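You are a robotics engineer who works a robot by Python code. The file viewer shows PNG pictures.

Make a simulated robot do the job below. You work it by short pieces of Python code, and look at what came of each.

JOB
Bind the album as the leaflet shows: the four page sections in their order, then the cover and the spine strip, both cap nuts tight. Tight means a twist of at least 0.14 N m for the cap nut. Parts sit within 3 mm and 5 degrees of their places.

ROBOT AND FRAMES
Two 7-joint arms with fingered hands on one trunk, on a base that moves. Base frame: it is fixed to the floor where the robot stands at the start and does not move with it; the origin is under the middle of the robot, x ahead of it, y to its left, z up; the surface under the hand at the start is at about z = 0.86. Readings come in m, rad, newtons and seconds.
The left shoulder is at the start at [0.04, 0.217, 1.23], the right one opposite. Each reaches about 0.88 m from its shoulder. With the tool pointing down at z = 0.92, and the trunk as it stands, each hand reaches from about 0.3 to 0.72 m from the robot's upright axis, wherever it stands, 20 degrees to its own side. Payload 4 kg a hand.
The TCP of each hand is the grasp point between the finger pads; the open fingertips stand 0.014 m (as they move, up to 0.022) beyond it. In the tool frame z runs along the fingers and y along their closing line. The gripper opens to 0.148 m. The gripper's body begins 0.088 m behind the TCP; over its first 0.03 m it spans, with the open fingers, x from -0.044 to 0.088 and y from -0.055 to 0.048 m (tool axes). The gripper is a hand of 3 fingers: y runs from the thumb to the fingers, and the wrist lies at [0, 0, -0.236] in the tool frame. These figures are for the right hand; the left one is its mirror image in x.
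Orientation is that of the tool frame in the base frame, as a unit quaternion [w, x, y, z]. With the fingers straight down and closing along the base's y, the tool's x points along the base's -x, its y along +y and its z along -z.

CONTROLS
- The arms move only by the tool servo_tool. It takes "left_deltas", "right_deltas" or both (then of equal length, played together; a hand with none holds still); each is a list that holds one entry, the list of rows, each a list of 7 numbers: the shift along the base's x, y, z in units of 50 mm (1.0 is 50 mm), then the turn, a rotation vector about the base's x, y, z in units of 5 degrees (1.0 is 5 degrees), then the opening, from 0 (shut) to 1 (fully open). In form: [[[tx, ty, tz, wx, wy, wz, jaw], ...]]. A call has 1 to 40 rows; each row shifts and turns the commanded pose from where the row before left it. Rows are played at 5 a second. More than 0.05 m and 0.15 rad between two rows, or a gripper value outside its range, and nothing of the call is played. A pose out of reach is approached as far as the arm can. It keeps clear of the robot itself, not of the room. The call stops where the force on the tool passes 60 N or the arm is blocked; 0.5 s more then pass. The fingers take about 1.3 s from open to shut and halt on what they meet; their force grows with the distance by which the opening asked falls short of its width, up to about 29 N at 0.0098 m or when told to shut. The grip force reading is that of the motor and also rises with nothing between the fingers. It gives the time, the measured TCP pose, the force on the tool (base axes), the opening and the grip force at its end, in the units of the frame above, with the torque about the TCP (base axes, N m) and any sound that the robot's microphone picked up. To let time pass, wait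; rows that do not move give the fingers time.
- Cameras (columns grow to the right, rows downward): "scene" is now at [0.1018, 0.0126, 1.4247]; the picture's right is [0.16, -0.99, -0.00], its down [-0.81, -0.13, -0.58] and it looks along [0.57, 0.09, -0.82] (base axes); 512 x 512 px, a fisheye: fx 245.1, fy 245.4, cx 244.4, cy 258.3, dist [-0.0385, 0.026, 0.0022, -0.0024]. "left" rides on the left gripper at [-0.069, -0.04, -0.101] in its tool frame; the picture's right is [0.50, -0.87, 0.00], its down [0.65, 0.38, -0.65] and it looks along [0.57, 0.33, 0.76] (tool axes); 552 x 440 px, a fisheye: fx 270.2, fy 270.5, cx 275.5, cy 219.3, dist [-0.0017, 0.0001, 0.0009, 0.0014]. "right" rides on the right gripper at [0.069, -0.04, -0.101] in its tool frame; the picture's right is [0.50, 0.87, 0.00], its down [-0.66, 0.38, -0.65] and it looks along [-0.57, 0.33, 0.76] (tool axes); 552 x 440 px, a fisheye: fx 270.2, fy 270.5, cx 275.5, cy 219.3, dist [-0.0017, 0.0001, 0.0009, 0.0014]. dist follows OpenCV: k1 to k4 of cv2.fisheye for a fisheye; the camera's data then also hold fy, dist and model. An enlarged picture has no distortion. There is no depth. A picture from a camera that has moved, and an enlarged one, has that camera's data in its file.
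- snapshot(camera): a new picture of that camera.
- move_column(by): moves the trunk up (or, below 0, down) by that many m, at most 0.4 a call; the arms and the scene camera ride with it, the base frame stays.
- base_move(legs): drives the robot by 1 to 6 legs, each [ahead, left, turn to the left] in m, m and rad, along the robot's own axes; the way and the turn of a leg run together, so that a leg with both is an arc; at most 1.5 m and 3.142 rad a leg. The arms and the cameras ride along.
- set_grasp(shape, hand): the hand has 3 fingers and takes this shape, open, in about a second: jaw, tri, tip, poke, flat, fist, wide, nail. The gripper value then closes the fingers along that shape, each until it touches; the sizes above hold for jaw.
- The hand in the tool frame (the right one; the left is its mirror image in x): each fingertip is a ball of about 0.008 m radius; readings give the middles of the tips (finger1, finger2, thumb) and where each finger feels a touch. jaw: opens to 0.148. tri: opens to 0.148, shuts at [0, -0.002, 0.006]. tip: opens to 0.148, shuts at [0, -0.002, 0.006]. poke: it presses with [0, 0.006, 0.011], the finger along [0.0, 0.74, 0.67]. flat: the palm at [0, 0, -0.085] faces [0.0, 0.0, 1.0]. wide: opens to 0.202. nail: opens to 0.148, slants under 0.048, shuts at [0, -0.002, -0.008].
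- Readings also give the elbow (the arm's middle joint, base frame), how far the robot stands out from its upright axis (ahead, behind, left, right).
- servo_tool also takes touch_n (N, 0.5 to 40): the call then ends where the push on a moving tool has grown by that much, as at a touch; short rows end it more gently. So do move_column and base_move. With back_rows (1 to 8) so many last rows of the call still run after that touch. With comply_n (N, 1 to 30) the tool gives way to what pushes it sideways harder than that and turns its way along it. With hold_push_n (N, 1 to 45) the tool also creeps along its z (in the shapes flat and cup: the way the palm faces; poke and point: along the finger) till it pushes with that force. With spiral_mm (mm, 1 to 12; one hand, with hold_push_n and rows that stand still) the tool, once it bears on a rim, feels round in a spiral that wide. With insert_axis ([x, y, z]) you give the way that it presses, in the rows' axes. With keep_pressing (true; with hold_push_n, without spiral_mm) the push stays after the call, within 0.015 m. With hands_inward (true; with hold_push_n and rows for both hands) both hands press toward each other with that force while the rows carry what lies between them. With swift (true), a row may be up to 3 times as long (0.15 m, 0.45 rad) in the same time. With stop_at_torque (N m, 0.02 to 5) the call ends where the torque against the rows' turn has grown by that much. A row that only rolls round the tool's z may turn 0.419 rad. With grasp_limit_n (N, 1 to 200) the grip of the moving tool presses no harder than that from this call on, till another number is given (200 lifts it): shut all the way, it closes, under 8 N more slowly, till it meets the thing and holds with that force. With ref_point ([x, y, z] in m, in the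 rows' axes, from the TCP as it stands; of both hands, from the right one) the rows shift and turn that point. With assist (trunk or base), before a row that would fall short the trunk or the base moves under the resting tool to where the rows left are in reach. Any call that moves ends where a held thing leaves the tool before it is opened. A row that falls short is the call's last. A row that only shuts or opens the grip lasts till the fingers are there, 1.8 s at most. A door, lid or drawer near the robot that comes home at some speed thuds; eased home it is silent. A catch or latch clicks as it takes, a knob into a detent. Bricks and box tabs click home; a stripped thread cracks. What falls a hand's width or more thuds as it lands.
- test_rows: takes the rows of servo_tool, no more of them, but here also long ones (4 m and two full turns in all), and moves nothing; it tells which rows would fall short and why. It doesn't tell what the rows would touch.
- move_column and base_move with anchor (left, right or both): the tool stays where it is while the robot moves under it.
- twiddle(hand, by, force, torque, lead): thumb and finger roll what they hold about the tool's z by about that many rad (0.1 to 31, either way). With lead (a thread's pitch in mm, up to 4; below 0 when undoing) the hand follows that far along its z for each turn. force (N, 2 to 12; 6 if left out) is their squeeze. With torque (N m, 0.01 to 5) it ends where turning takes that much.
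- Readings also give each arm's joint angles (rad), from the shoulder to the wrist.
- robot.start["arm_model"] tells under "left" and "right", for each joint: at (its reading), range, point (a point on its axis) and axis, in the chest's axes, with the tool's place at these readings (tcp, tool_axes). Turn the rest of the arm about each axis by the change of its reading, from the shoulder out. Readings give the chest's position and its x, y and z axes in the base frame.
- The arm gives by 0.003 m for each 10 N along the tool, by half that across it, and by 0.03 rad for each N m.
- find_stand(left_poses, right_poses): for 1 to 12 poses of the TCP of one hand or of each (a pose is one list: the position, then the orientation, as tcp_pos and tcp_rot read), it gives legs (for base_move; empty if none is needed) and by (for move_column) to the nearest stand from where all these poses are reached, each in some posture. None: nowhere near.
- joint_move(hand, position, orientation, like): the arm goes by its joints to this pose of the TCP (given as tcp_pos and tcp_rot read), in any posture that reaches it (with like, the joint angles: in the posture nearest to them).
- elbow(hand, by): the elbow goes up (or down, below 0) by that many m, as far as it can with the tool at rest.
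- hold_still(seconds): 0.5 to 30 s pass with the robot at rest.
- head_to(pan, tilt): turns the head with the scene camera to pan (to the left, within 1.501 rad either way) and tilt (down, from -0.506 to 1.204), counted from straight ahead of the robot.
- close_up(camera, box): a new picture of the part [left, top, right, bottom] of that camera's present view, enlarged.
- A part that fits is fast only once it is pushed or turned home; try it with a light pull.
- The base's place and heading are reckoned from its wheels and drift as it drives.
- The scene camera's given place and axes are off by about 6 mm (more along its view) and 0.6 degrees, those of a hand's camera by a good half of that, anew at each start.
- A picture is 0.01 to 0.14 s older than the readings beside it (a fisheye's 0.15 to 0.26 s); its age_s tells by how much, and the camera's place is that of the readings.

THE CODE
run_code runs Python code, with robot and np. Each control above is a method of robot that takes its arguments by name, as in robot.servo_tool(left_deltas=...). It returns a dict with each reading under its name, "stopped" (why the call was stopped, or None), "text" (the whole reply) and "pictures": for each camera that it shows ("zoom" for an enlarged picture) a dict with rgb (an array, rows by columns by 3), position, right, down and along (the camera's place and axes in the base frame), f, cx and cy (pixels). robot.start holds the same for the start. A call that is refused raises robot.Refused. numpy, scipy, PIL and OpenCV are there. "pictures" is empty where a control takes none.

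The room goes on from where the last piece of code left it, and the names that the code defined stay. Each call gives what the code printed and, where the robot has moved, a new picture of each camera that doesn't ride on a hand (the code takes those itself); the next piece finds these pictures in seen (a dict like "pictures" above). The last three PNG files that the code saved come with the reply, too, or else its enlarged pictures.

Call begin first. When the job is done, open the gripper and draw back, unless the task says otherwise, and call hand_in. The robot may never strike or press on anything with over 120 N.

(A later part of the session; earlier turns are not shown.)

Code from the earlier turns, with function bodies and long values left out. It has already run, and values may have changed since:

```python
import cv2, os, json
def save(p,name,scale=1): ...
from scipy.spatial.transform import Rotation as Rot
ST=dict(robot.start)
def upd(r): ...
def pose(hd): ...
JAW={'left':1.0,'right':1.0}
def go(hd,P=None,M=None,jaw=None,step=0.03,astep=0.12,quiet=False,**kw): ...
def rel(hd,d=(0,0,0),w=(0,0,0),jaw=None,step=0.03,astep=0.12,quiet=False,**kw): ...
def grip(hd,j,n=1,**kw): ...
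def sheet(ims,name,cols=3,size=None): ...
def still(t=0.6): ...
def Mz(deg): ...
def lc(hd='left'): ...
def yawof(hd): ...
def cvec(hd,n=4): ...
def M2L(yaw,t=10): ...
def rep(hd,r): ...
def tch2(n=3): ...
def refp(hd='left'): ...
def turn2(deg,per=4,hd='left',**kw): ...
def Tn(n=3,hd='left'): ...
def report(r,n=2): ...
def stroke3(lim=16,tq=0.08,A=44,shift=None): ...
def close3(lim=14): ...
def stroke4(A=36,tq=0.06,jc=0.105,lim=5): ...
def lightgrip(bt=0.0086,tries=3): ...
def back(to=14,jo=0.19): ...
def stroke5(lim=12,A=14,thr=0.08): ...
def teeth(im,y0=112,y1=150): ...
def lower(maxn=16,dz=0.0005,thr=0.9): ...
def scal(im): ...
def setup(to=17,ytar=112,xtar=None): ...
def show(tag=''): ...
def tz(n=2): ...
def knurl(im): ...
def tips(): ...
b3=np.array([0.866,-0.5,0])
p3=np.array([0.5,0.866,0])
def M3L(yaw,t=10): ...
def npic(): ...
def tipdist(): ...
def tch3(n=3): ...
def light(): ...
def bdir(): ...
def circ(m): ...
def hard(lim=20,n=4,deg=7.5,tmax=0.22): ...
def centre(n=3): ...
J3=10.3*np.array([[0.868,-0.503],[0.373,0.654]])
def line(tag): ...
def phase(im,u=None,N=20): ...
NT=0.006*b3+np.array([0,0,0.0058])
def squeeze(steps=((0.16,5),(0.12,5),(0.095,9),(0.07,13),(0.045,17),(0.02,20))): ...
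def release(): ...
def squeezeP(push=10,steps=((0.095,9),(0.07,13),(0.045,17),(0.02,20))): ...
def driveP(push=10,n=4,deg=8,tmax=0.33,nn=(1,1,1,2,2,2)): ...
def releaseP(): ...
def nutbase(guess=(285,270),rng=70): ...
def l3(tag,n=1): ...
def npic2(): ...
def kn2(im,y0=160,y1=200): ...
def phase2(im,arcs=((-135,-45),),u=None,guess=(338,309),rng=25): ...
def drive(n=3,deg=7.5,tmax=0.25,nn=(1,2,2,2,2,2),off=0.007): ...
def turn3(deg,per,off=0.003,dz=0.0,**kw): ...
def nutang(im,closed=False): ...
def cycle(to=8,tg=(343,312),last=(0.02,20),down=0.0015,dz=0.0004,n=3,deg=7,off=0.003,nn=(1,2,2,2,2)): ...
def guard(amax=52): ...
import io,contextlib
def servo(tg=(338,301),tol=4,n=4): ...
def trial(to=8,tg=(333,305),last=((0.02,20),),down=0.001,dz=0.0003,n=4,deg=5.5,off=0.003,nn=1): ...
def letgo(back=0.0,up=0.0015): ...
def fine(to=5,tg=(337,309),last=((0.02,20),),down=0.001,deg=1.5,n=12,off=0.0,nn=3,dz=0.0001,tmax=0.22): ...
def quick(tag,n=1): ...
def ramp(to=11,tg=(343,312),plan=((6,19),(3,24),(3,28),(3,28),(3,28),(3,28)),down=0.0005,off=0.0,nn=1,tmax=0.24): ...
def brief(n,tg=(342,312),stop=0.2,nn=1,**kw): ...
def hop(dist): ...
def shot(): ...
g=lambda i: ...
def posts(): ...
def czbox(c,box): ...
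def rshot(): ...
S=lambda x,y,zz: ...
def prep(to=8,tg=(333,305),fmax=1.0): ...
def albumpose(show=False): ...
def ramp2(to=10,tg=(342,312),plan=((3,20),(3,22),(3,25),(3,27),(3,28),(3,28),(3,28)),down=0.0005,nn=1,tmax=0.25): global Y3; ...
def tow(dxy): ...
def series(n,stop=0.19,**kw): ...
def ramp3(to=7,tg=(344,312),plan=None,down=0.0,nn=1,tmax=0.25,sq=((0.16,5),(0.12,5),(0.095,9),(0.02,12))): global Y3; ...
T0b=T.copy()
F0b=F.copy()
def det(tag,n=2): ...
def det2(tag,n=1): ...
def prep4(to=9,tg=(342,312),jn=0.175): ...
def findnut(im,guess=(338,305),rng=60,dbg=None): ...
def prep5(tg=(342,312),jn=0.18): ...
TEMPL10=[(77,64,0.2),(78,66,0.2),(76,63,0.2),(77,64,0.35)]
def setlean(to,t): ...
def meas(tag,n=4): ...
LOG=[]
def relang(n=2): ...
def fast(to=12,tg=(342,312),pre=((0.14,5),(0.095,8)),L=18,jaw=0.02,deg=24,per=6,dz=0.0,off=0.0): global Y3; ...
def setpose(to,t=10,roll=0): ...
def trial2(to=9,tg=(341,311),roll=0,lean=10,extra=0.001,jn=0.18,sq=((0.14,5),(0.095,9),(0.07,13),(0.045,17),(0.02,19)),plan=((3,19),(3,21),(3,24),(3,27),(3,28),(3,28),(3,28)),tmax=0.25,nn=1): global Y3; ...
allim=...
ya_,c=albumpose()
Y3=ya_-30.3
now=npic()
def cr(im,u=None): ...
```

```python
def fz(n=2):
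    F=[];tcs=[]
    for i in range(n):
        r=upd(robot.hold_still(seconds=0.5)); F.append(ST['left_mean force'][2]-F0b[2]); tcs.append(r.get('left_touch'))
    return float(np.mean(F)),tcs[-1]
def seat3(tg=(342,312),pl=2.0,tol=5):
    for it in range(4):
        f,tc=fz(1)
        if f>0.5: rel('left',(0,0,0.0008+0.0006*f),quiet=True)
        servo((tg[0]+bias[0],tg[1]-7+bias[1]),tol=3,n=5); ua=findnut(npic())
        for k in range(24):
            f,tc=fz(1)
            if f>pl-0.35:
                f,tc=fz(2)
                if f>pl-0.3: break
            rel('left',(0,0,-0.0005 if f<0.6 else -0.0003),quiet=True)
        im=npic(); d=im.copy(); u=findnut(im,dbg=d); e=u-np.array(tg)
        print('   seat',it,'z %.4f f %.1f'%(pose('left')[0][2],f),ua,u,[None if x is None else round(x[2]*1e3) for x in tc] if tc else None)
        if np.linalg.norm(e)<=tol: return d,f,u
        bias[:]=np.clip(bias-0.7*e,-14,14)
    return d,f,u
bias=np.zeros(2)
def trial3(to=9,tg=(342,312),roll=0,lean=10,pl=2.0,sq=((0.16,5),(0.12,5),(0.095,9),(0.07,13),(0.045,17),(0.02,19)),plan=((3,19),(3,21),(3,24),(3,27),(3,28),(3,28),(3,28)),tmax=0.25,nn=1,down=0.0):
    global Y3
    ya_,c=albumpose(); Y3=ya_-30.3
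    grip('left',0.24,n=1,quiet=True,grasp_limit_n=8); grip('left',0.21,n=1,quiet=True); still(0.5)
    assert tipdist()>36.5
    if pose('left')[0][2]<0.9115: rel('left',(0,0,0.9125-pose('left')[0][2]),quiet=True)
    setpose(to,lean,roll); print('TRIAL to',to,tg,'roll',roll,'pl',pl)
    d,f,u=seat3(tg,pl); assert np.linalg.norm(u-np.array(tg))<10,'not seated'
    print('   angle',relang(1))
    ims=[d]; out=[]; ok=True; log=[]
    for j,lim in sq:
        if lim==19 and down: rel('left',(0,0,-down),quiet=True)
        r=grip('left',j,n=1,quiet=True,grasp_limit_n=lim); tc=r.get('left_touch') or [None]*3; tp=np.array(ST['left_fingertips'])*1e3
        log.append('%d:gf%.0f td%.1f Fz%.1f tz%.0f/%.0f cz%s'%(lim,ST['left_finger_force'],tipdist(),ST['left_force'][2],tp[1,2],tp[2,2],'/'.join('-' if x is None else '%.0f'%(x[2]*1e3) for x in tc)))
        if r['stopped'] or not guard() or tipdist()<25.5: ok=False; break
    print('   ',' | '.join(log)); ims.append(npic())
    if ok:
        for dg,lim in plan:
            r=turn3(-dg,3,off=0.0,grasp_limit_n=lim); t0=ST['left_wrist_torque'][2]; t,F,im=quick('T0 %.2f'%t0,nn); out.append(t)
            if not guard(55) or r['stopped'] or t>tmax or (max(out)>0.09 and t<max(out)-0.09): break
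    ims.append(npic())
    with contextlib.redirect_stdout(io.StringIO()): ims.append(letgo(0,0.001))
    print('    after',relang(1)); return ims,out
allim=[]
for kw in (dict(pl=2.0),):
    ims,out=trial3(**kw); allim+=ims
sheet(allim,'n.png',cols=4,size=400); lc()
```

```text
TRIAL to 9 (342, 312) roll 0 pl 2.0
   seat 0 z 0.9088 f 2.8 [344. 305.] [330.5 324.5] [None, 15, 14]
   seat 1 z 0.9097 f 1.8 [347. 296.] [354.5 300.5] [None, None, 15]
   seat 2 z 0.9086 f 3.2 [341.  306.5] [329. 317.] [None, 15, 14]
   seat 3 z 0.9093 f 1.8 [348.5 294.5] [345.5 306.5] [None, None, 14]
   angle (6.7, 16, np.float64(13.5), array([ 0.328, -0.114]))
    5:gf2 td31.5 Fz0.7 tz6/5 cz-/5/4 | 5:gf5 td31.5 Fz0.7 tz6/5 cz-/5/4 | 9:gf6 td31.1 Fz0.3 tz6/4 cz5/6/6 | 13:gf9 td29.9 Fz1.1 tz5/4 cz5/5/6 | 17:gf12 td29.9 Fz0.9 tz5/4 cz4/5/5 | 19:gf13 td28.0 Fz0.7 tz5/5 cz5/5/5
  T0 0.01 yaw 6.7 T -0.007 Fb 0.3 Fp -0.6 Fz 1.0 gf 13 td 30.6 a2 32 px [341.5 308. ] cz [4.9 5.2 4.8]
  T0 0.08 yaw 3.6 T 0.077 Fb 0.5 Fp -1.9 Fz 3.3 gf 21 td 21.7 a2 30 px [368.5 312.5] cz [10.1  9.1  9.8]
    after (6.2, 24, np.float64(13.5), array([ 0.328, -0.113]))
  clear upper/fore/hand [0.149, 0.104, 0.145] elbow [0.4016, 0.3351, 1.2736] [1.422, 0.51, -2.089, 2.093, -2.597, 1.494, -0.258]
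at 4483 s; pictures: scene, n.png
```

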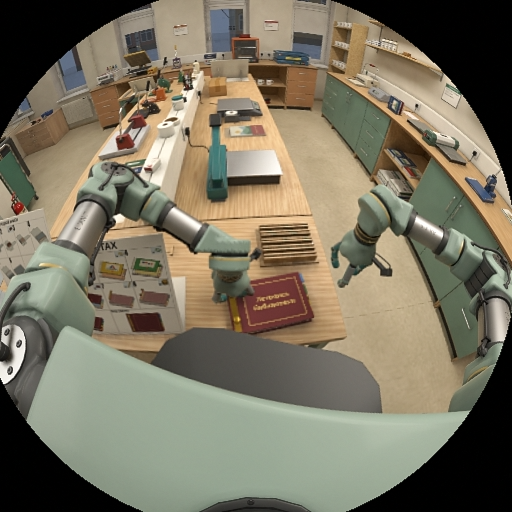

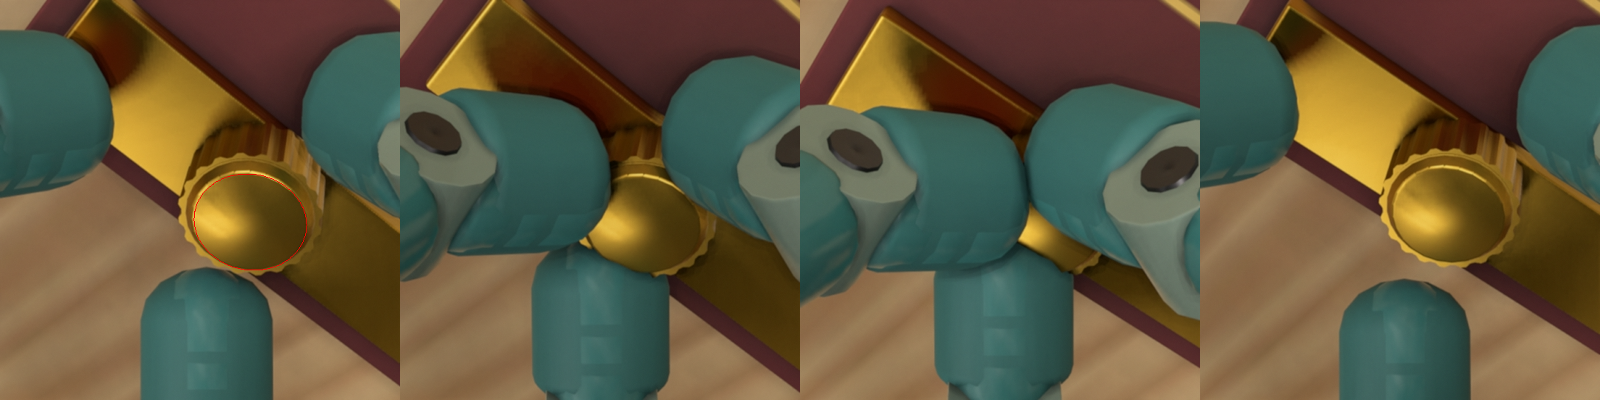

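```python
def seat3(tg=(342,312),pl=2.0,tol=5.5,nmax=7):
    for it in range(nmax):
        f,tc=fz(1)
        if f>0.5: rel('left',(0,0,0.0008+0.0006*f),quiet=True)
        servo((tg[0]+bias[0],tg[1]-7+bias[1]),tol=3,n=5); ua=findnut(npic())
        for k in range(24):
            f,tc=fz(1)
            if f>pl-0.35:
                f,tc=fz(2)
                if f>pl-0.3: break
            rel('left',(0,0,-0.0005 if f<0.6 else -0.0003),quiet=True)
        im=npic(); d=im.copy(); u=findnut(im,dbg=d); e=u-np.array(tg)
        if np.linalg.norm(e)<=tol: break
        bias[:]=np.clip(bias-0.3*e,-12,12)
    print('   seat',it,'z %.4f f %.1f'%(pose('left')[0][2],f),ua,u,[None if x is None else round(x[2]*1e3) for x in tc] if tc else None,bias.round(0))
    return d,f,u
def trial4(to=10,tg=(342,311),roll=0,lean=10,pl=2.0,sq=((0.16,5),(0.12,5),(0.095,9),(0.07,13),(0.045,15)),n=8,dg=3,tmax=0.25,nn=2,dz=0.0,off=0.0):
    global Y3
    ya_,c=albumpose(); Y3=ya_-30.3
    grip('left',0.24,n=1,quiet=True,grasp_limit_n=8); grip('left',0.21,n=1,quiet=True); still(0.5)
    assert tipdist()>36.5
    if pose('left')[0][2]<0.9115: rel('left',(0,0,0.9125-pose('left')[0][2]),quiet=True)
    setpose(to,lean,roll); print('TRIAL to',to,tg,'roll',roll,'pl',pl)
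    d,f,u=seat3(tg,pl); assert np.linalg.norm(u-np.array(tg))<10,'not seated'
    print('   angle',relang(1))
    ims=[d]; out=[]; ok=True; log=[]
    for j,lim in sq:
        r=grip('left',j,n=1,quiet=True,grasp_limit_n=lim); tc=r.get('left_touch') or [None]*3; tp=np.array(ST['left_fingertips'])*1e3
        log.append('%d:gf%.0f td%.1f Fz%.1f tz%.0f/%.0f cz%s'%(lim,ST['left_finger_force'],tipdist(),ST['left_force'][2],tp[1,2],tp[2,2],'/'.join('-' if x is None else '%.0f'%(x[2]*1e3) for x in tc)))
        if r['stopped'] or not guard() or tipdist()<25.5: ok=False; break
    print('   ',' | '.join(log)); ims.append(npic())
    if ok:
        for k in range(n):
            r=turn3(-dg,3,off=off,dz=-dz); t0=ST['left_wrist_torque'][2]; t,F,im=quick('T0 %.2f'%t0,nn); out.append(t)
            if not guard(55) or r['stopped'] or t>tmax or (max(out)>0.09 and t<max(out)-0.09): break
    ims.append(npic())
    with contextlib.redirect_stdout(io.StringIO()): ims.append(letgo(0,0.001))
    print('    after',relang(1)); return ims,out
allim=[]
for kw in (dict(),dict(pl=2.6)):
    try: ims,out=trial4(**kw); allim+=ims
    except AssertionError as e: print(e)
sheet(allim,'n.png',cols=4,size=400); lc()
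```

```text
TRIAL to 10 (342, 311) roll 0 pl 2.0
   seat 1 z 0.9091 f 3.3 [354.5 294.5] [345.5 314. ] [None, None, 14] [ 8. -5.]
   angle (6.1, 16, np.float64(13.5), array([ 0.328, -0.113]))
left t=4520.1 p [0.3853 0.1083 0.9088] F [-0.1, -0.3, -0.4] w 0.0106 gf 8.9  STOP:stopped in row 1 (left hand): the held thing left the tool; the commanded pose is now the measured one
    5:gf3 td32.2 Fz1.0 tz4/5 cz-/4/5 | 5:gf3 td29.8 Fz0.8 tz5/5 cz-/5/8 | 9:gf6 td29.7 Fz3.4 tz5/4 cz-/-/- | 13:gf9 td14.3 Fz-0.4 tz2/4 cz-/-/-
    after (0.9, 3, np.float64(17.0), array([ 0.325, -0.116]))
TRIAL to 10 (342, 311) roll 0 pl 2.6
   seat 3 z 0.9094 f 3.0 [344.  297.5] [342.5 306.5] [None, None, 16] [ 4. -8.]
   angle (-9.9, 15, np.float64(17.25), array([ 0.326, -0.115]))
    5:gf4 td29.9 Fz-0.3 tz5/5 cz-/3/4 | 5:gf5 td29.9 Fz1.5 tz5/5 cz-/5/5 | 9:gf9 td28.4 Fz-0.1 tz4/6 cz4/4/6 | 13:gf12 td23.8 Fz3.5 tz4/4 cz9/11/4
    after (8.4, 17, np.float64(17.25), array([ 0.326, -0.115]))
  clear upper/fore/hand [0.138, 0.103, 0.14] elbow [0.4001, 0.3347, 1.2656] [1.384, 0.51, -2.056, 2.128, -2.628, 1.58, -0.093]
at 4588 s; pictures: scene, n.png
```

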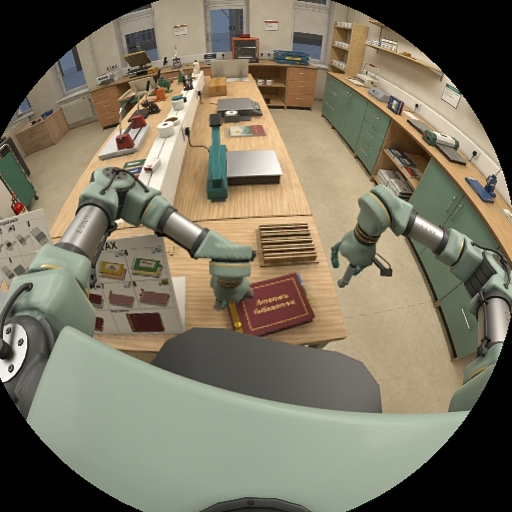

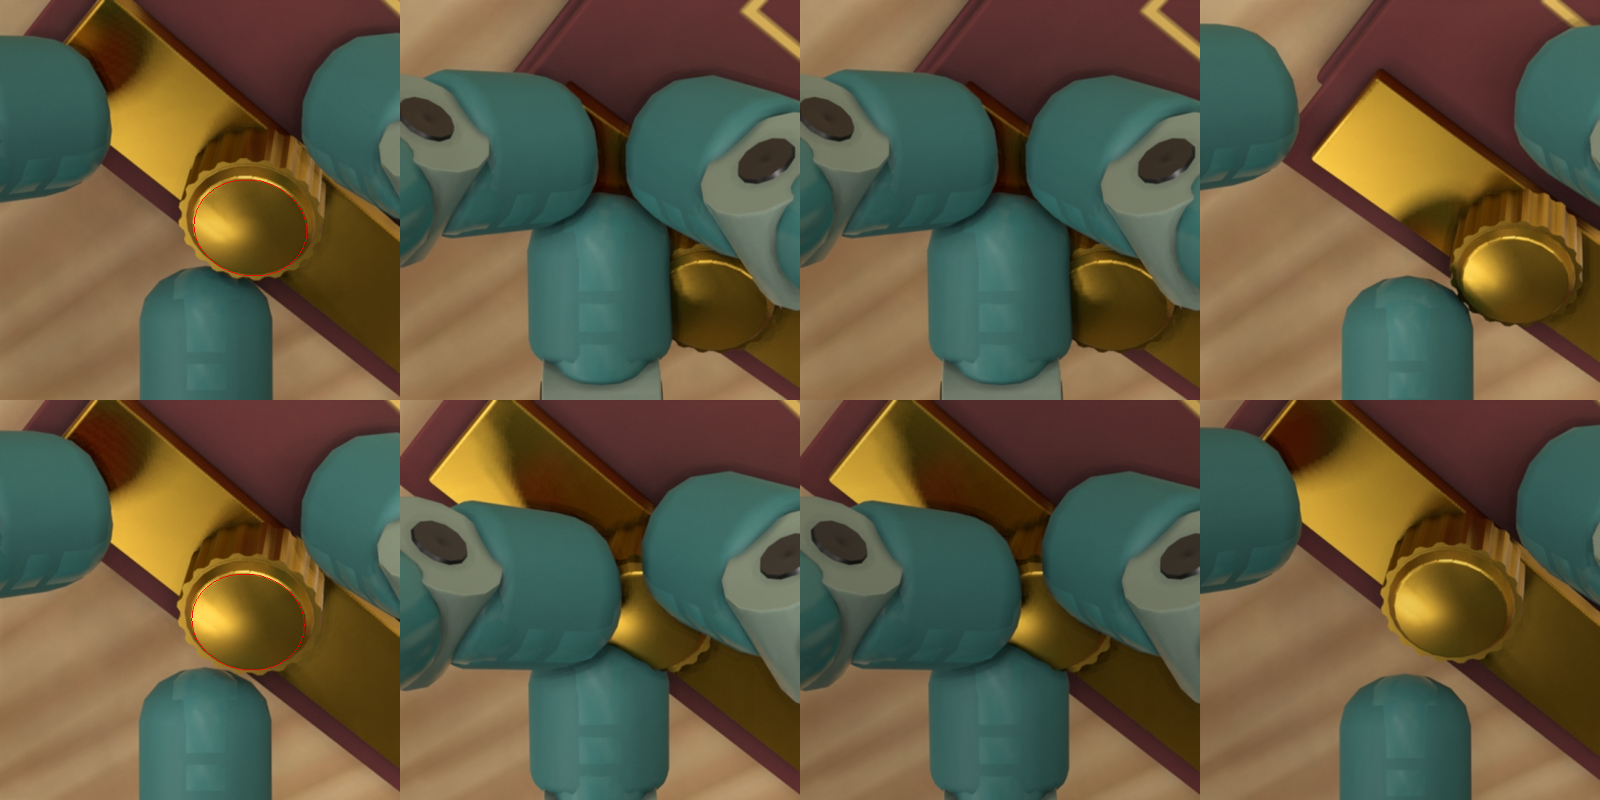

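```python
import time; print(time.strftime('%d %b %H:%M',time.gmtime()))
ya_,c=albumpose(); Y3=ya_-30.3
with contextlib.redirect_stdout(io.StringIO()): tow((0.014,-0.012))
print(albumpose())
def seat3(tg=(342,312),pl=(0.8,2.0),tol=5.0,nmax=8):
    for it in range(nmax):
        f,tc=fz(1)
        if f>0.5: rel('left',(0,0,0.0008+0.0004*f),quiet=True)
        servo((tg[0]+bias[0],tg[1]-7+bias[1]),tol=3,n=5); ua=findnut(npic())
        for k in range(24):
            f,tc=fz(1)
            if f>pl[0]-0.2:
                f,tc=fz(2)
                if pl[0]<=f<=pl[1]: break
                if f>pl[1]: rel('left',(0,0,0.0003),quiet=True); continue
            rel('left',(0,0,-0.0003),quiet=True)
        im=npic(); d=im.copy(); u=findnut(im,dbg=d); e=u-np.array(tg)
        if np.linalg.norm(e)<=tol and pl[0]<=f<=pl[1]: break
        bias[:]=np.clip(bias-0.3*e,-12,12)
    print('   seat',it,'z %.4f f %.1f'%(pose('left')[0][2],f),ua,u,[None if x is None else round(x[2]*1e3) for x in tc] if tc else None,bias.round(0))
    return d,f,u
allim=[]; bias[:]=(3,-3)
for kw in (dict(tg=(340,310),pl=(0.8,2.0)),):
    try: ims,out=trial4(**kw); allim+=ims
    except AssertionError as e: print(e)
sheet(allim,'n.png',cols=4,size=400); lc()
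```

```text
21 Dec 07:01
(np.float64(14.0), array([ 0.3275, -0.1198]))
TRIAL to 10 (340, 310) roll 0 pl (0.8, 2.0)
   seat 7 z 0.9088 f 1.1 [347.  306.5] [353. 311.] [None, None, 15] [ 6. -1.]
not seated
Traceback (most recent call last):
  File "code309", line 26, in <module>
    sheet(allim,'n.png',cols=4,size=400); lc()
    ~~~~~^^^^^^^^^^^^^^^^^^^^^^^^^^^^^^^
  File "code14", line 16, in sheet
    hh=max(i.shape[0] for i in ims); rows=(len(ims)+cols-1)//cols
ValueError: max() iterable argument is empty
at 4717 s; pictures: scene, 8742_zoom.png, 8743_zoom.png, 8761_zoom.png
```

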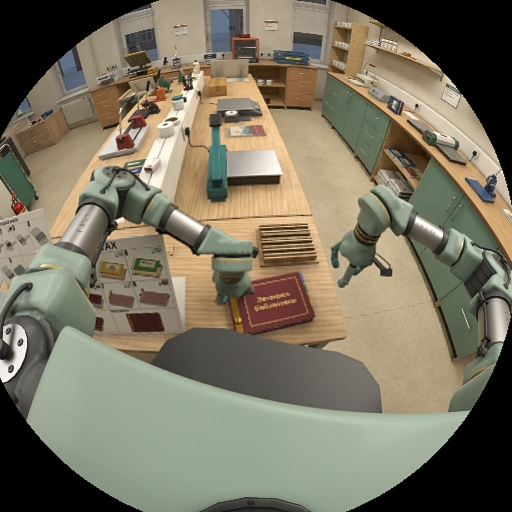

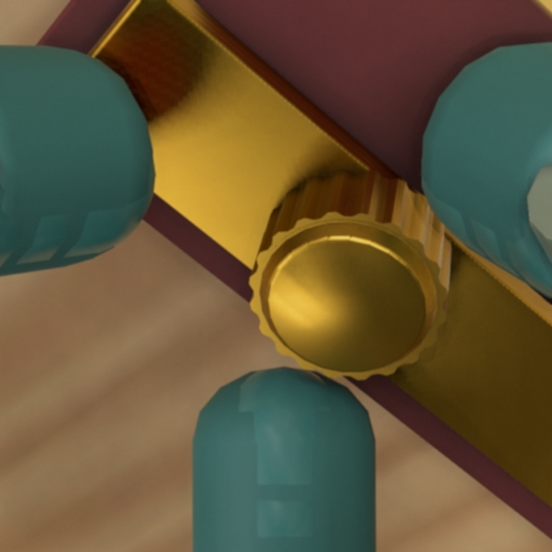

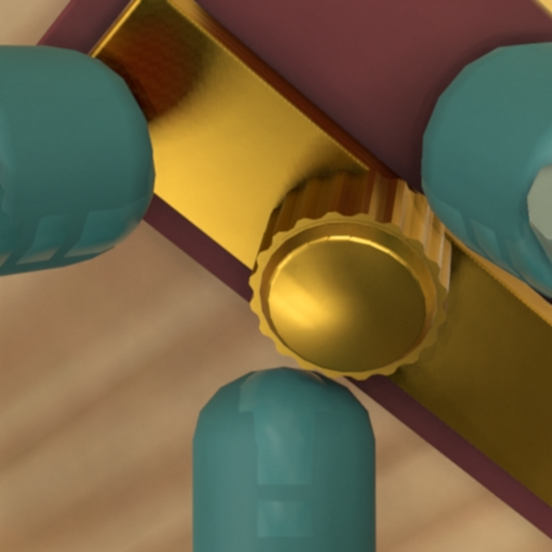

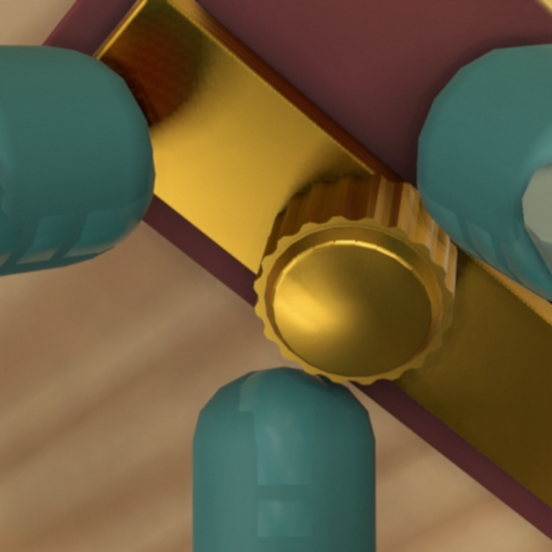

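```python
def seat3(tg=(342,312),pl=(0.8,2.0),tol=4.0,nmax=30):
    f,tc=fz(1)
    if f<0.5: servo((tg[0],tg[1]-10),tol=6,n=4)
    good=0
    for it in range(nmax):
        f,tc=fz(1); im=npic(); d=im.copy(); u=findnut(im,dbg=d); e=u-np.array(tg)
        okf=pl[0]<=f<=pl[1]; okp=np.linalg.norm(e)<=tol
        if okf and okp:
            good+=1
            if good>=2: break
            continue
        good=0; v=np.zeros(3)
        if f<0.4: v[2]=-0.0005
        elif f<pl[0]: v[2]=-0.0002
        elif f>pl[1]: v[2]=0.0003
        if not okp and (f>=0.4 or np.linalg.norm(e)>14):
            x=np.linalg.solve(J3,e); w=pose('left')[1]@(x[0]*b3+x[1]*p3)*1e-3; v[:2]=np.clip(w[:2],-0.002,0.002)*0.5
        rel('left',v,quiet=True)
    print('   seat',it,'z %.4f f %.1f'%(pose('left')[0][2],f),u,[None if x is None else round(x[2]*1e3) for x in tc] if tc else None)
    return d,f,u
allim=[]
for kw in (dict(tg=(340,310),pl=(0.8,2.0)),):
    try: ims,out=trial4(**kw); allim+=ims
    except AssertionError as e: print(e)
if allim: sheet(allim,'n.png',cols=4,size=400)
lc()
```

```text
clear upper/fore/hand [0.14, 0.101, 0.147] elbow [0.3992, 0.3313, 1.2638] [1.389, 0.506, -2.056, 2.077, -2.608, 1.539, -0.168]
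at 4719 s; pictures: scene, 8764_zoom.png
```

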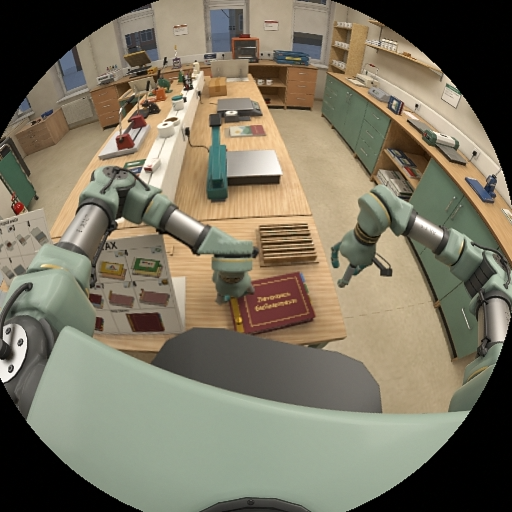

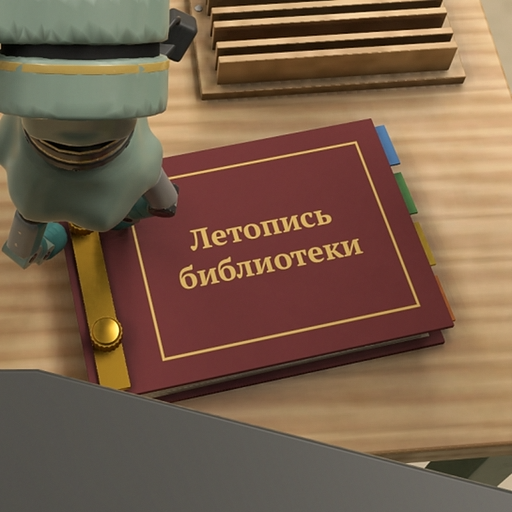

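```python
det2('state')
grip('left',0.25,n=1,quiet=True); rel('left',(0,0,0.004),quiet=True); det2('open')
allim=[]
for kw in (dict(tg=(340,310),pl=(0.8,2.0)),):
    try: ims,out=trial4(**kw); allim+=ims
    except AssertionError as e: print('assert',e)
if allim: sheet(allim,'n.png',cols=4,size=400)
lc()
```

```text
state    T -0.002 Fb -0.5 Fp 0.5 Fz 2.2 gf 0.0 td 41.0 R [23.7 23.5 23.1] tz [5.8 5.9 5.2] ang [149.  33. -90.] cz [None, None, 13.9]
  open     T 0.006 Fb 0.1 Fp 0.0 Fz -0.2 gf 0.0 td 46.1 R [26.4 26.3 27. ] tz [6.1 5.7 5.7] ang [151.  31. -89.] cz [None, None, None]
TRIAL to 10 (340, 310) roll 0 pl (0.8, 2.0)
   seat 9 z 0.9092 f 0.9 [341.  312.5] [None, None, 14]
   angle (9.5, 15, np.float64(14.0), array([ 0.328, -0.117]))
    5:gf5 td32.2 Fz0.1 tz4/5 cz-/5/5 | 5:gf5 td30.9 Fz0.5 tz4/6 cz-/5/6 | 9:gf6 td29.7 Fz0.8 tz5/4 cz6/5/6 | 13:gf12 td25.7 Fz4.8 tz4/4 cz8/11/6 | 15:gf15 td21.9 Fz4.7 tz4/3 cz10/13/9
    after (-9.4, 24, np.float64(14.0), array([ 0.329, -0.116]))
  clear upper/fore/hand [0.142, 0.104, 0.15] elbow [0.4031, 0.3326, 1.2649] [1.398, 0.503, -2.051, 2.086, -2.601, 1.546, -0.166]
at 4742 s; pictures: scene, n.png
```

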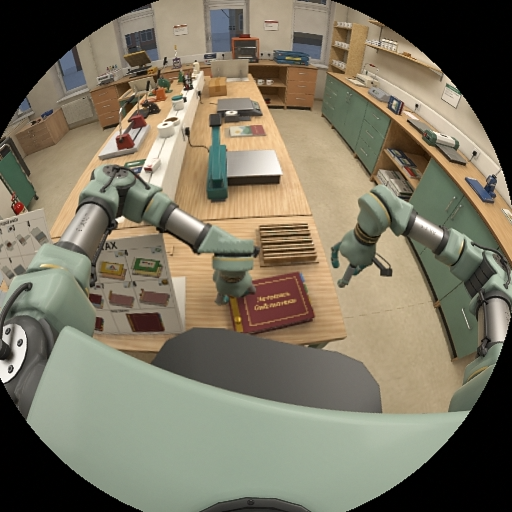

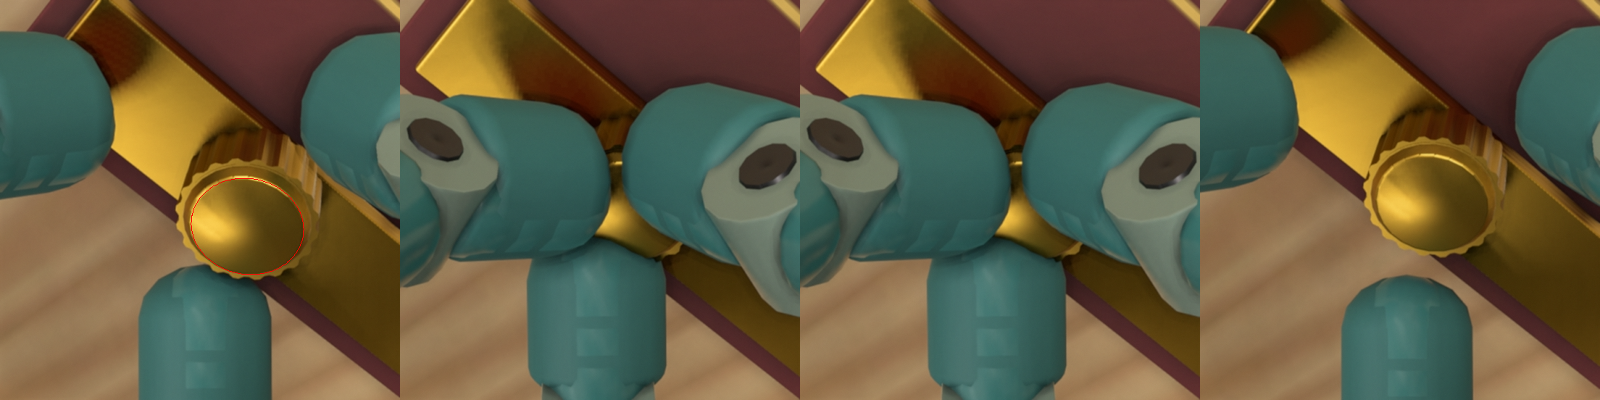

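```python
ya_,c=albumpose(); Y3=ya_-30.3
P,M=pose('left'); print(P)
rel('left',(0,0,0.035),step=0.01,quiet=True)
NUT=np.array([P[0]-0.0075,P[1]-0.001,0.906])
go('left',np.array([NUT[0],NUT[1],0.948]),Mz(Y3+15),step=0.01,astep=0.07,quiet=True); lc()
r=upd(robot.set_grasp(shape='nail',hand='left')); JAW['left']=1.0; print(r['stopped'])
ims=[]
for j in (0.3,0.22,0.16,0.12,0.08):
    grip('left',j,n=1,quiet=True,grasp_limit_n=8); det2('%.2f'%j); print('      w',ST['left_width']); ims.append(robot.close_up(camera='left',box=[192,130,362,300])['pictures']['zoom']['rgb'])
grip('left',0.22,n=1,quiet=True)
sheet(ims,'n.png',cols=3,size=520)
```

```text
[0.3818 0.1011 0.9136]
  clear upper/fore/hand [0.156, 0.115, 0.144] elbow [0.3957, 0.3654, 1.2795] [1.422, 0.604, -1.923, 2.087, -2.347, 1.496, -0.25]
None
  0.30     T -0.014 Fb 0.2 Fp -0.0 Fz -0.4 gf 0.1 td 52.4 R [29.5 30.1 31. ] tz [-7.4 -8.1 -7.2] ang [151.  30. -88.] cz [None, None, None]
      w 0.047
  0.22     T -0.004 Fb -0.0 Fp -0.1 Fz 0.3 gf 0.0 td 43.3 R [24.7 24.3 25.8] tz [-7.7 -8.  -8.1] ang [150.  29. -90.] cz [None, None, None]
      w 0.0331
  0.16     T -0.002 Fb 0.4 Fp 0.3 Fz 0.1 gf 0.0 td 34.8 R [20.3 19.7 20.2] tz [-8.2 -8.7 -8.2] ang [151.  31. -91.] cz [None, None, None]
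      w 0.023
  0.12     T 0.016 Fb -0.2 Fp 0.0 Fz 0.3 gf 0.1 td 28.2 R [17.  16.8 16.5] tz [-7.8 -7.5 -7.9] ang [151.  28. -88.] cz [None, None, None]
      w 0.0178
  0.08     T -0.005 Fb 0.2 Fp -0.1 Fz 0.4 gf 0.0 td 23.5 R [14.3 13.6 13.8] tz [-7.9 -7.8 -7.8] ang [151.  28. -90.] cz [None, None, None]
      w 0.0118
at 4757 s; pictures: scene, n.png
```

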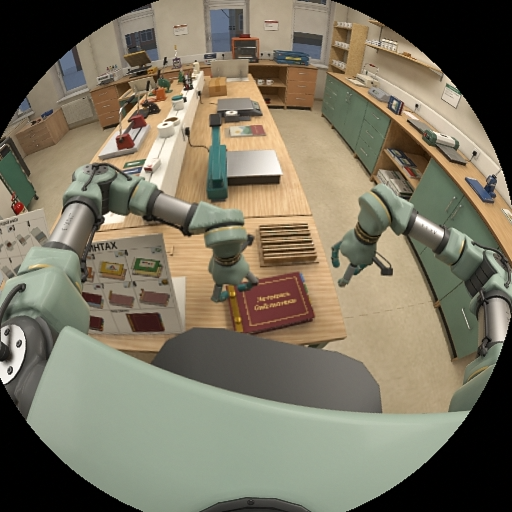

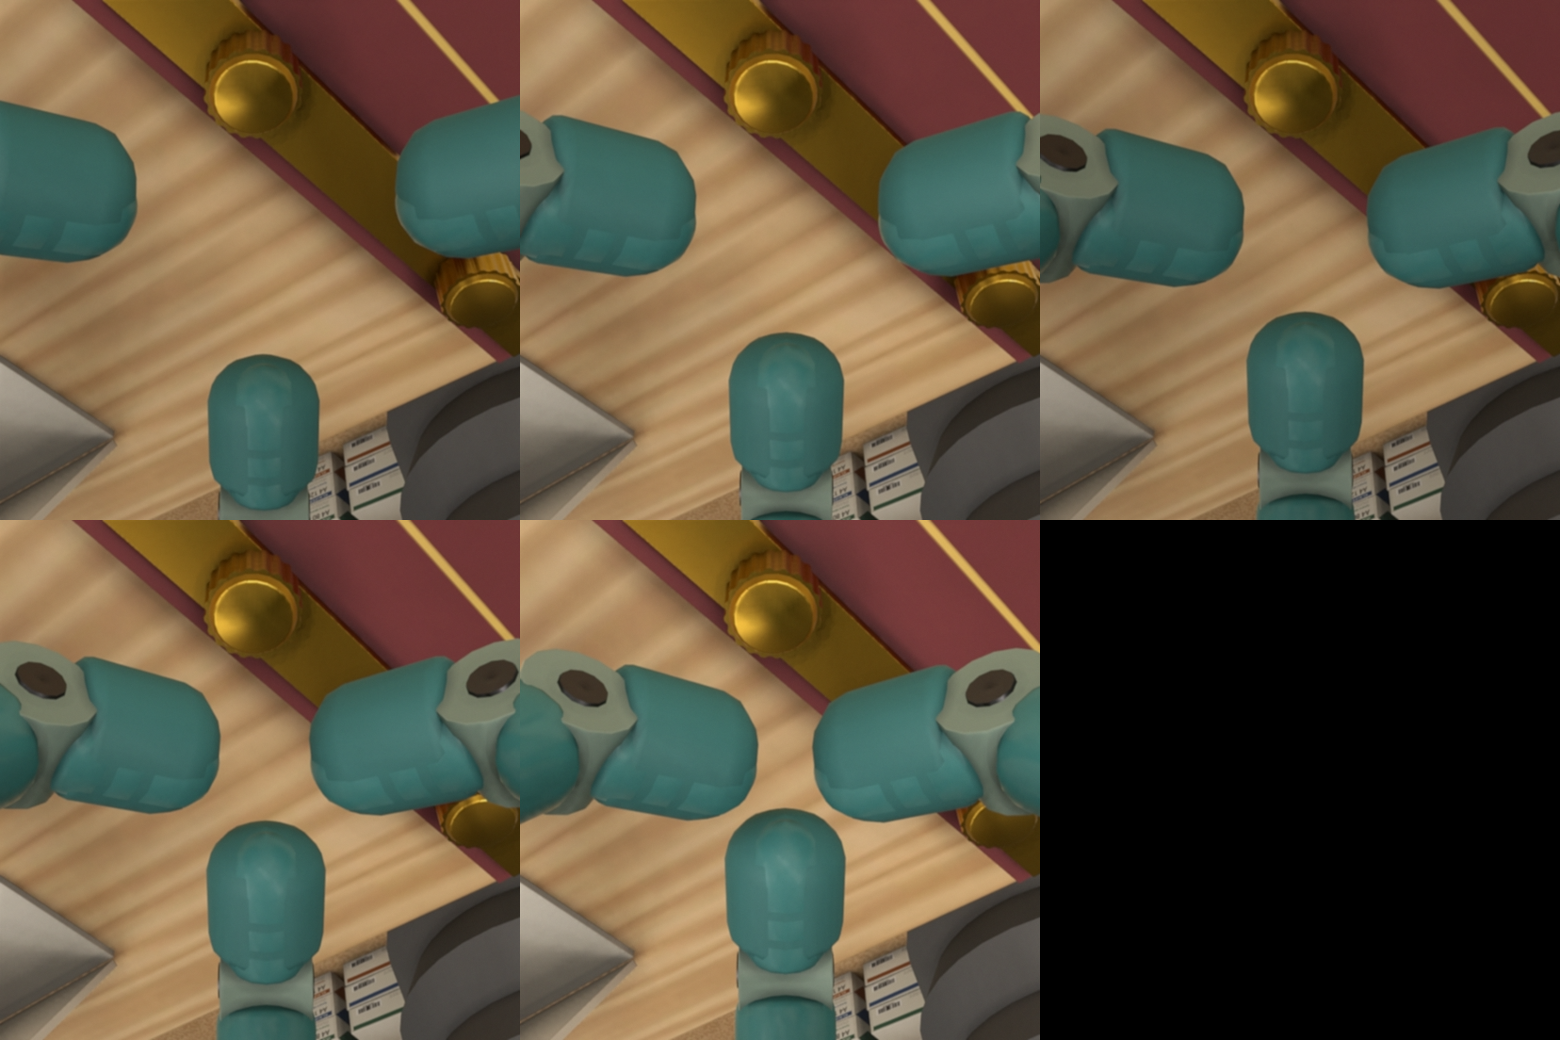

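```python
rel('left',(0,0,0.912-pose('left')[0][2]),step=0.008,touch_n=2,quiet=True); still(0.5)
TEMPL=TEMPL10+[(74,58,0.1),(75,57,0.0),(73,57,0.0)]
X,d=nutbase((285,260),70)
sheet([d,robot.snapshot(camera='left')['pictures']['left']],'n.png',cols=2)
```

```text
nut px [261.5 221.5] base [0.3766 0.1005 0.906 ] rel tcp tool [-3.1 -1.8  6.6]
at 4759 s; pictures: scene, n.png
```

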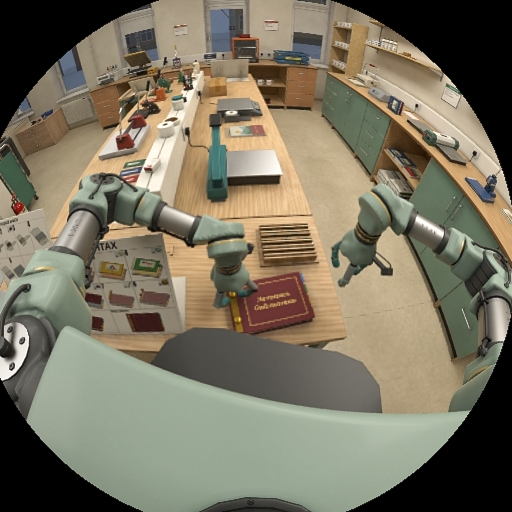

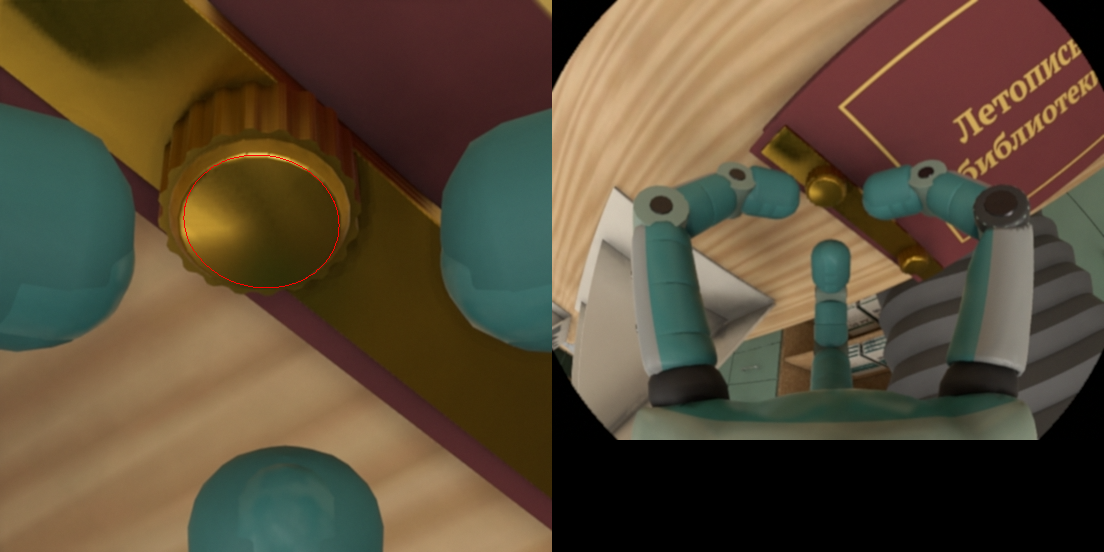

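```python
P,M=pose('left'); v=X-P; v[2]=0
rel('left',v,quiet=True); grip('left',0.19,n=1,quiet=True)
rel('left',(0,0,-0.010),step=0.004,touch_n=2,quiet=True); l3('low'); lower(20,thr=0.8); l3('touch')
def npic2(): return robot.close_up(camera='left',box=[212,160,342,290])['pictures']['zoom']['rgb']
im0=npic2()
rel('left',(0,0,0.001),quiet=True); l3('up')
grip('left',0.15,n=1,quiet=True,grasp_limit_n=4); l3('j.15'); grip('left',0.11,n=1,quiet=True,grasp_limit_n=4); l3('j.11'); dd,m=cvec('left',4)
sheet([im0,npic2()],'n.png',cols=2)
```

```text
low z 0.9015 gf 0.0 F [-0.27, 0.02, -0.48] Tz 0.0 R [22.2 21.4 22.3] tz [-7.9 -9.4 -8.1] ang [151.  31. -90.] c [None, None, None]
touch after 16 [0.3776 0.1002 0.8961] [0.  0.1 1. ] [[-0.0152, 0.0085, -0.0002], None, None]
touch z 0.8961 gf 0.1 F [0.43, 0.31, 1.01] Tz 0.03 R [21.7 21.4 22.3] tz [-9.  -9.4 -8.1] ang [151.  31. -90.] c [None, None, None]
up z 0.8955 gf 0.1 F [0.44, -0.13, -0.28] Tz 0.02 R [21.9 21.4 22.3] tz [-7.9 -9.4 -8.1] ang [151.  31. -90.] c [None, None, None]
j.15 z 0.8957 gf 0.0 F [0.15, 0.21, 0.15] Tz 0.0 R [19.6 18.7 19. ] tz [-7.9 -8.1 -7.9] ang [151.  30. -88.] c [None, None, None]
j.11 z 0.8954 gf 2.7 F [0.23, 0.23, 0.16] Tz 0.04 R [16.3 15.8 17.2] tz [-8.7 -9.2 -8.4] ang [149.  33. -86.] c [(11.2, -8.3), (8.7, -9.2), (9.4, -8.3)]
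  centre tool [-1.3 -0.2] R 9.6 z [-8.2 -8.9 -9. ] base [ 1.3 -0.3  0. ] F [0.42, -0.06, 0.1] gf 2.8 p [0.3769 0.1005 0.8955]
at 4783 s; pictures: scene, n.png
```

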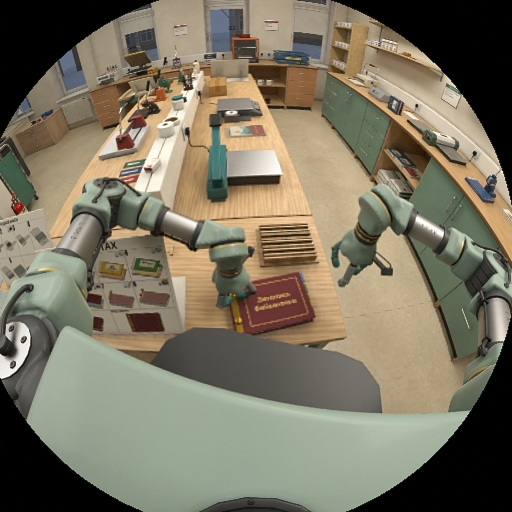

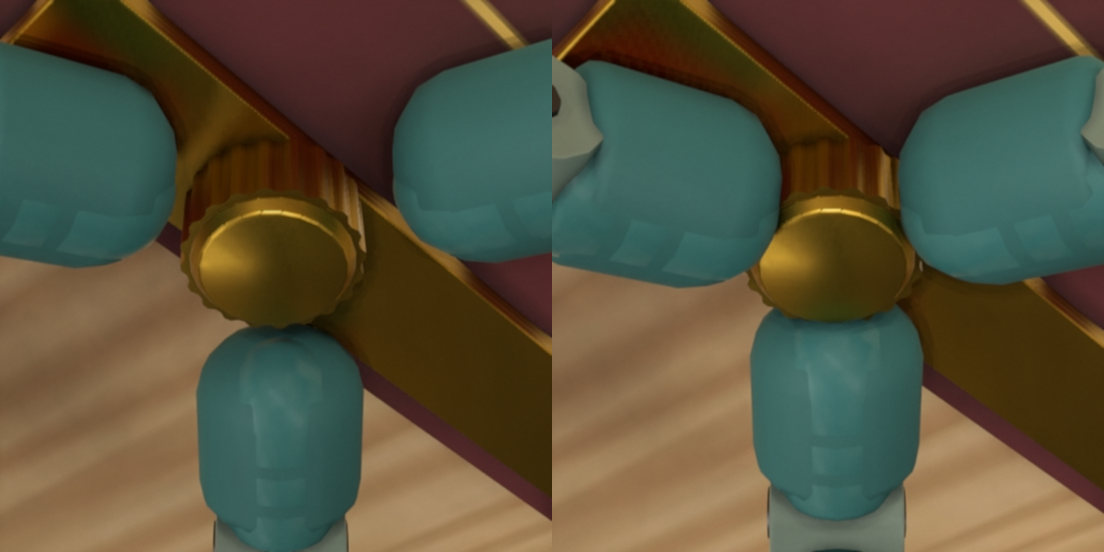

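```python
def Rm():
    t=np.array(ST['left_fingertips'])*1e3; return np.hypot(t[:,0],t[:,1]).mean()
def meas3(tag,n=2):
    T=[];Fs=[];C=[]
    for i in range(n):
        r=upd(robot.hold_still(seconds=0.5)); tc=r.get('left_touch') or [None]*3
        T.append(ST['left_wrist_torque'][2]); Fs.append(ST['left_mean force']); C.append([np.nan if c is None else c[2]*1e3 for c in tc])
    F=np.mean(Fs,0)-F0b; t=np.mean(T)-T0b[2]; tp=np.array(ST['left_fingertips'])*1e3
    print('  %-7s yaw %.1f z %.4f T %.3f F %s gf %.1f R %s tz %s ang %s cz %s'%(tag,yawof('left')-Y3,pose('left')[0][2],t,F.round(1),ST['left_finger_force'],np.hypot(tp[:,0],tp[:,1]).round(1),tp[:,2].round(1),np.degrees(np.arctan2(tp[:,1],tp[:,0])).round(0),np.mean(C,0).round(1)))
    return t,F
grip('left',0.16,n=1,quiet=True); rel('left',dd*0.8,quiet=True); lower(8,dz=0.0004,thr=0.8)
grip('left',0.11,n=1,quiet=True,grasp_limit_n=4); meas3('4'); ims=[npic2()]; ok=True
for j,lim in ((0.085,7),(0.06,10),(0.035,12),(0.0,14),(0.0,16),(0.0,18)):
    grip('left',j,n=1,quiet=True,grasp_limit_n=lim); meas3('%d'%lim,1); ims.append(npic2())
    if Rm()<12.5: ok=False; break
print(ok); sheet(ims,'n.png',cols=4,size=440)
```

```text
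touch after 3 [0.3768 0.0994 0.8955] [-0.7  0.5  2.8] [[-0.0134, 0.0089, -0.0008], [0.0149, 0.0049, -0.0008], None]
  4       yaw 15.0 z 0.8948 T -0.009 F [-0.   0.1  1.6] gf 1.4 R [14.9 16.9 15. ] tz [-8.8 -8.8 -8.5] ang [155.  31. -90.] cz [nan nan nan]
  7       yaw 15.0 z 0.8943 T 0.046 F [ 0.5 -0.1  1.1] gf 3.1 R [14.3 14.6 15.1] tz [-8.6 -7.9 -9. ] ang [151.  28. -89.] cz [ nan -6.6  nan]
  10      yaw 15.0 z 0.8943 T 0.046 F [-0.3  0.5  0.8] gf 5.0 R [14.3 14.6 13.7] tz [-8.6 -7.9 -9.4] ang [151.  28. -88.] cz [ nan -8.1  nan]
  12      yaw 15.0 z 0.8943 T 0.026 F [-0.3  1.1  0.7] gf 7.4 R [14.1 14.6 13.7] tz [-10.2  -7.9  -9.4] ang [151.  28. -88.] cz [nan nan nan]
  14      yaw 15.2 z 0.8951 T 0.066 F [-1.6  0.8  3. ] gf 14.3 R [12.1 15.6 11.8] tz [-12.2  -8.  -10.9] ang [149.  29. -89.] cz [nan nan nan]
  16      yaw 14.9 z 0.8947 T -0.014 F [-1.4 -1.1  2.7] gf 16.2 R [ 7.6 10.   6.4] tz [-13.   -8.2 -13.1] ang [-172.   34.  -93.] cz [nan -1. nan]
False
at 4796 s; pictures: scene, n.png
```

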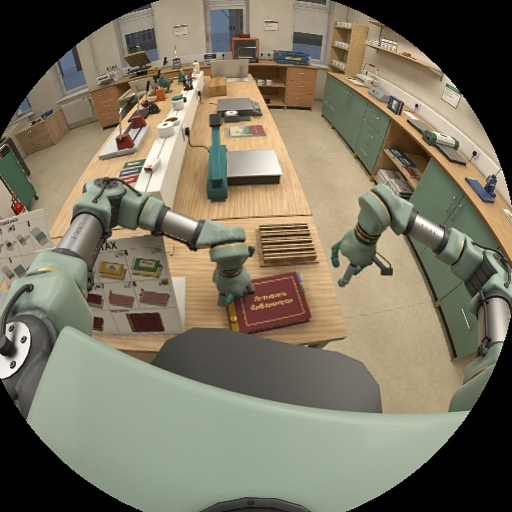

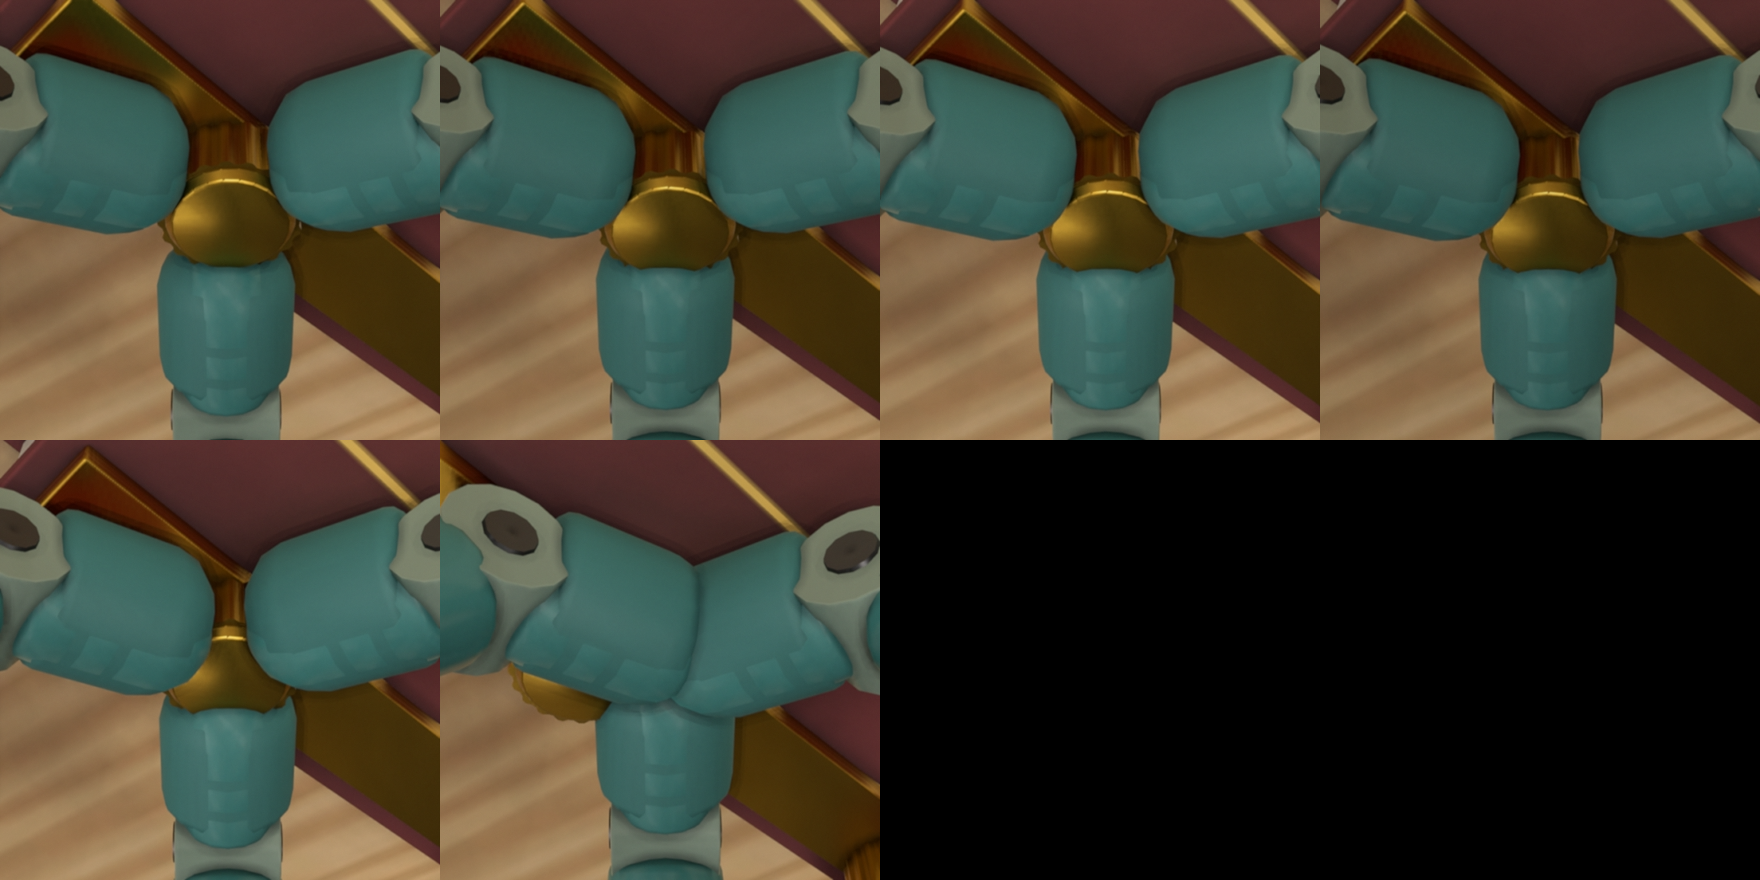

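```python
rel('left',(0,0,0.016),step=0.008,quiet=True); grip('left',0.22,n=1,quiet=True,grasp_limit_n=8); still(0.5)
print(albumpose())
X,d=nutbase((200,250),90); P,M=pose('left'); v=X-P; v[2]=0; print(v)
save(d,'n.png')
```

```text
left t=4797.2 p [0.378  0.0994 0.8974] F [-1.2, -0.8, 2.3] w 0.0024 gf 15.8 [None, [0.0041, 0.0066, 0.0004], None] STOP:stopped in row 1 (left hand): the held thing left the tool; the commanded pose is now the measured one
(np.float64(14.25), array([ 0.3286, -0.1041]))
nut px [195.5 316. ] base [0.3822 0.1032 0.906 ] rel tcp tool [-4.4  3.3 -6.9]
[0.0045 0.0032 0.    ]
at 4800 s; pictures: scene, n.png
```

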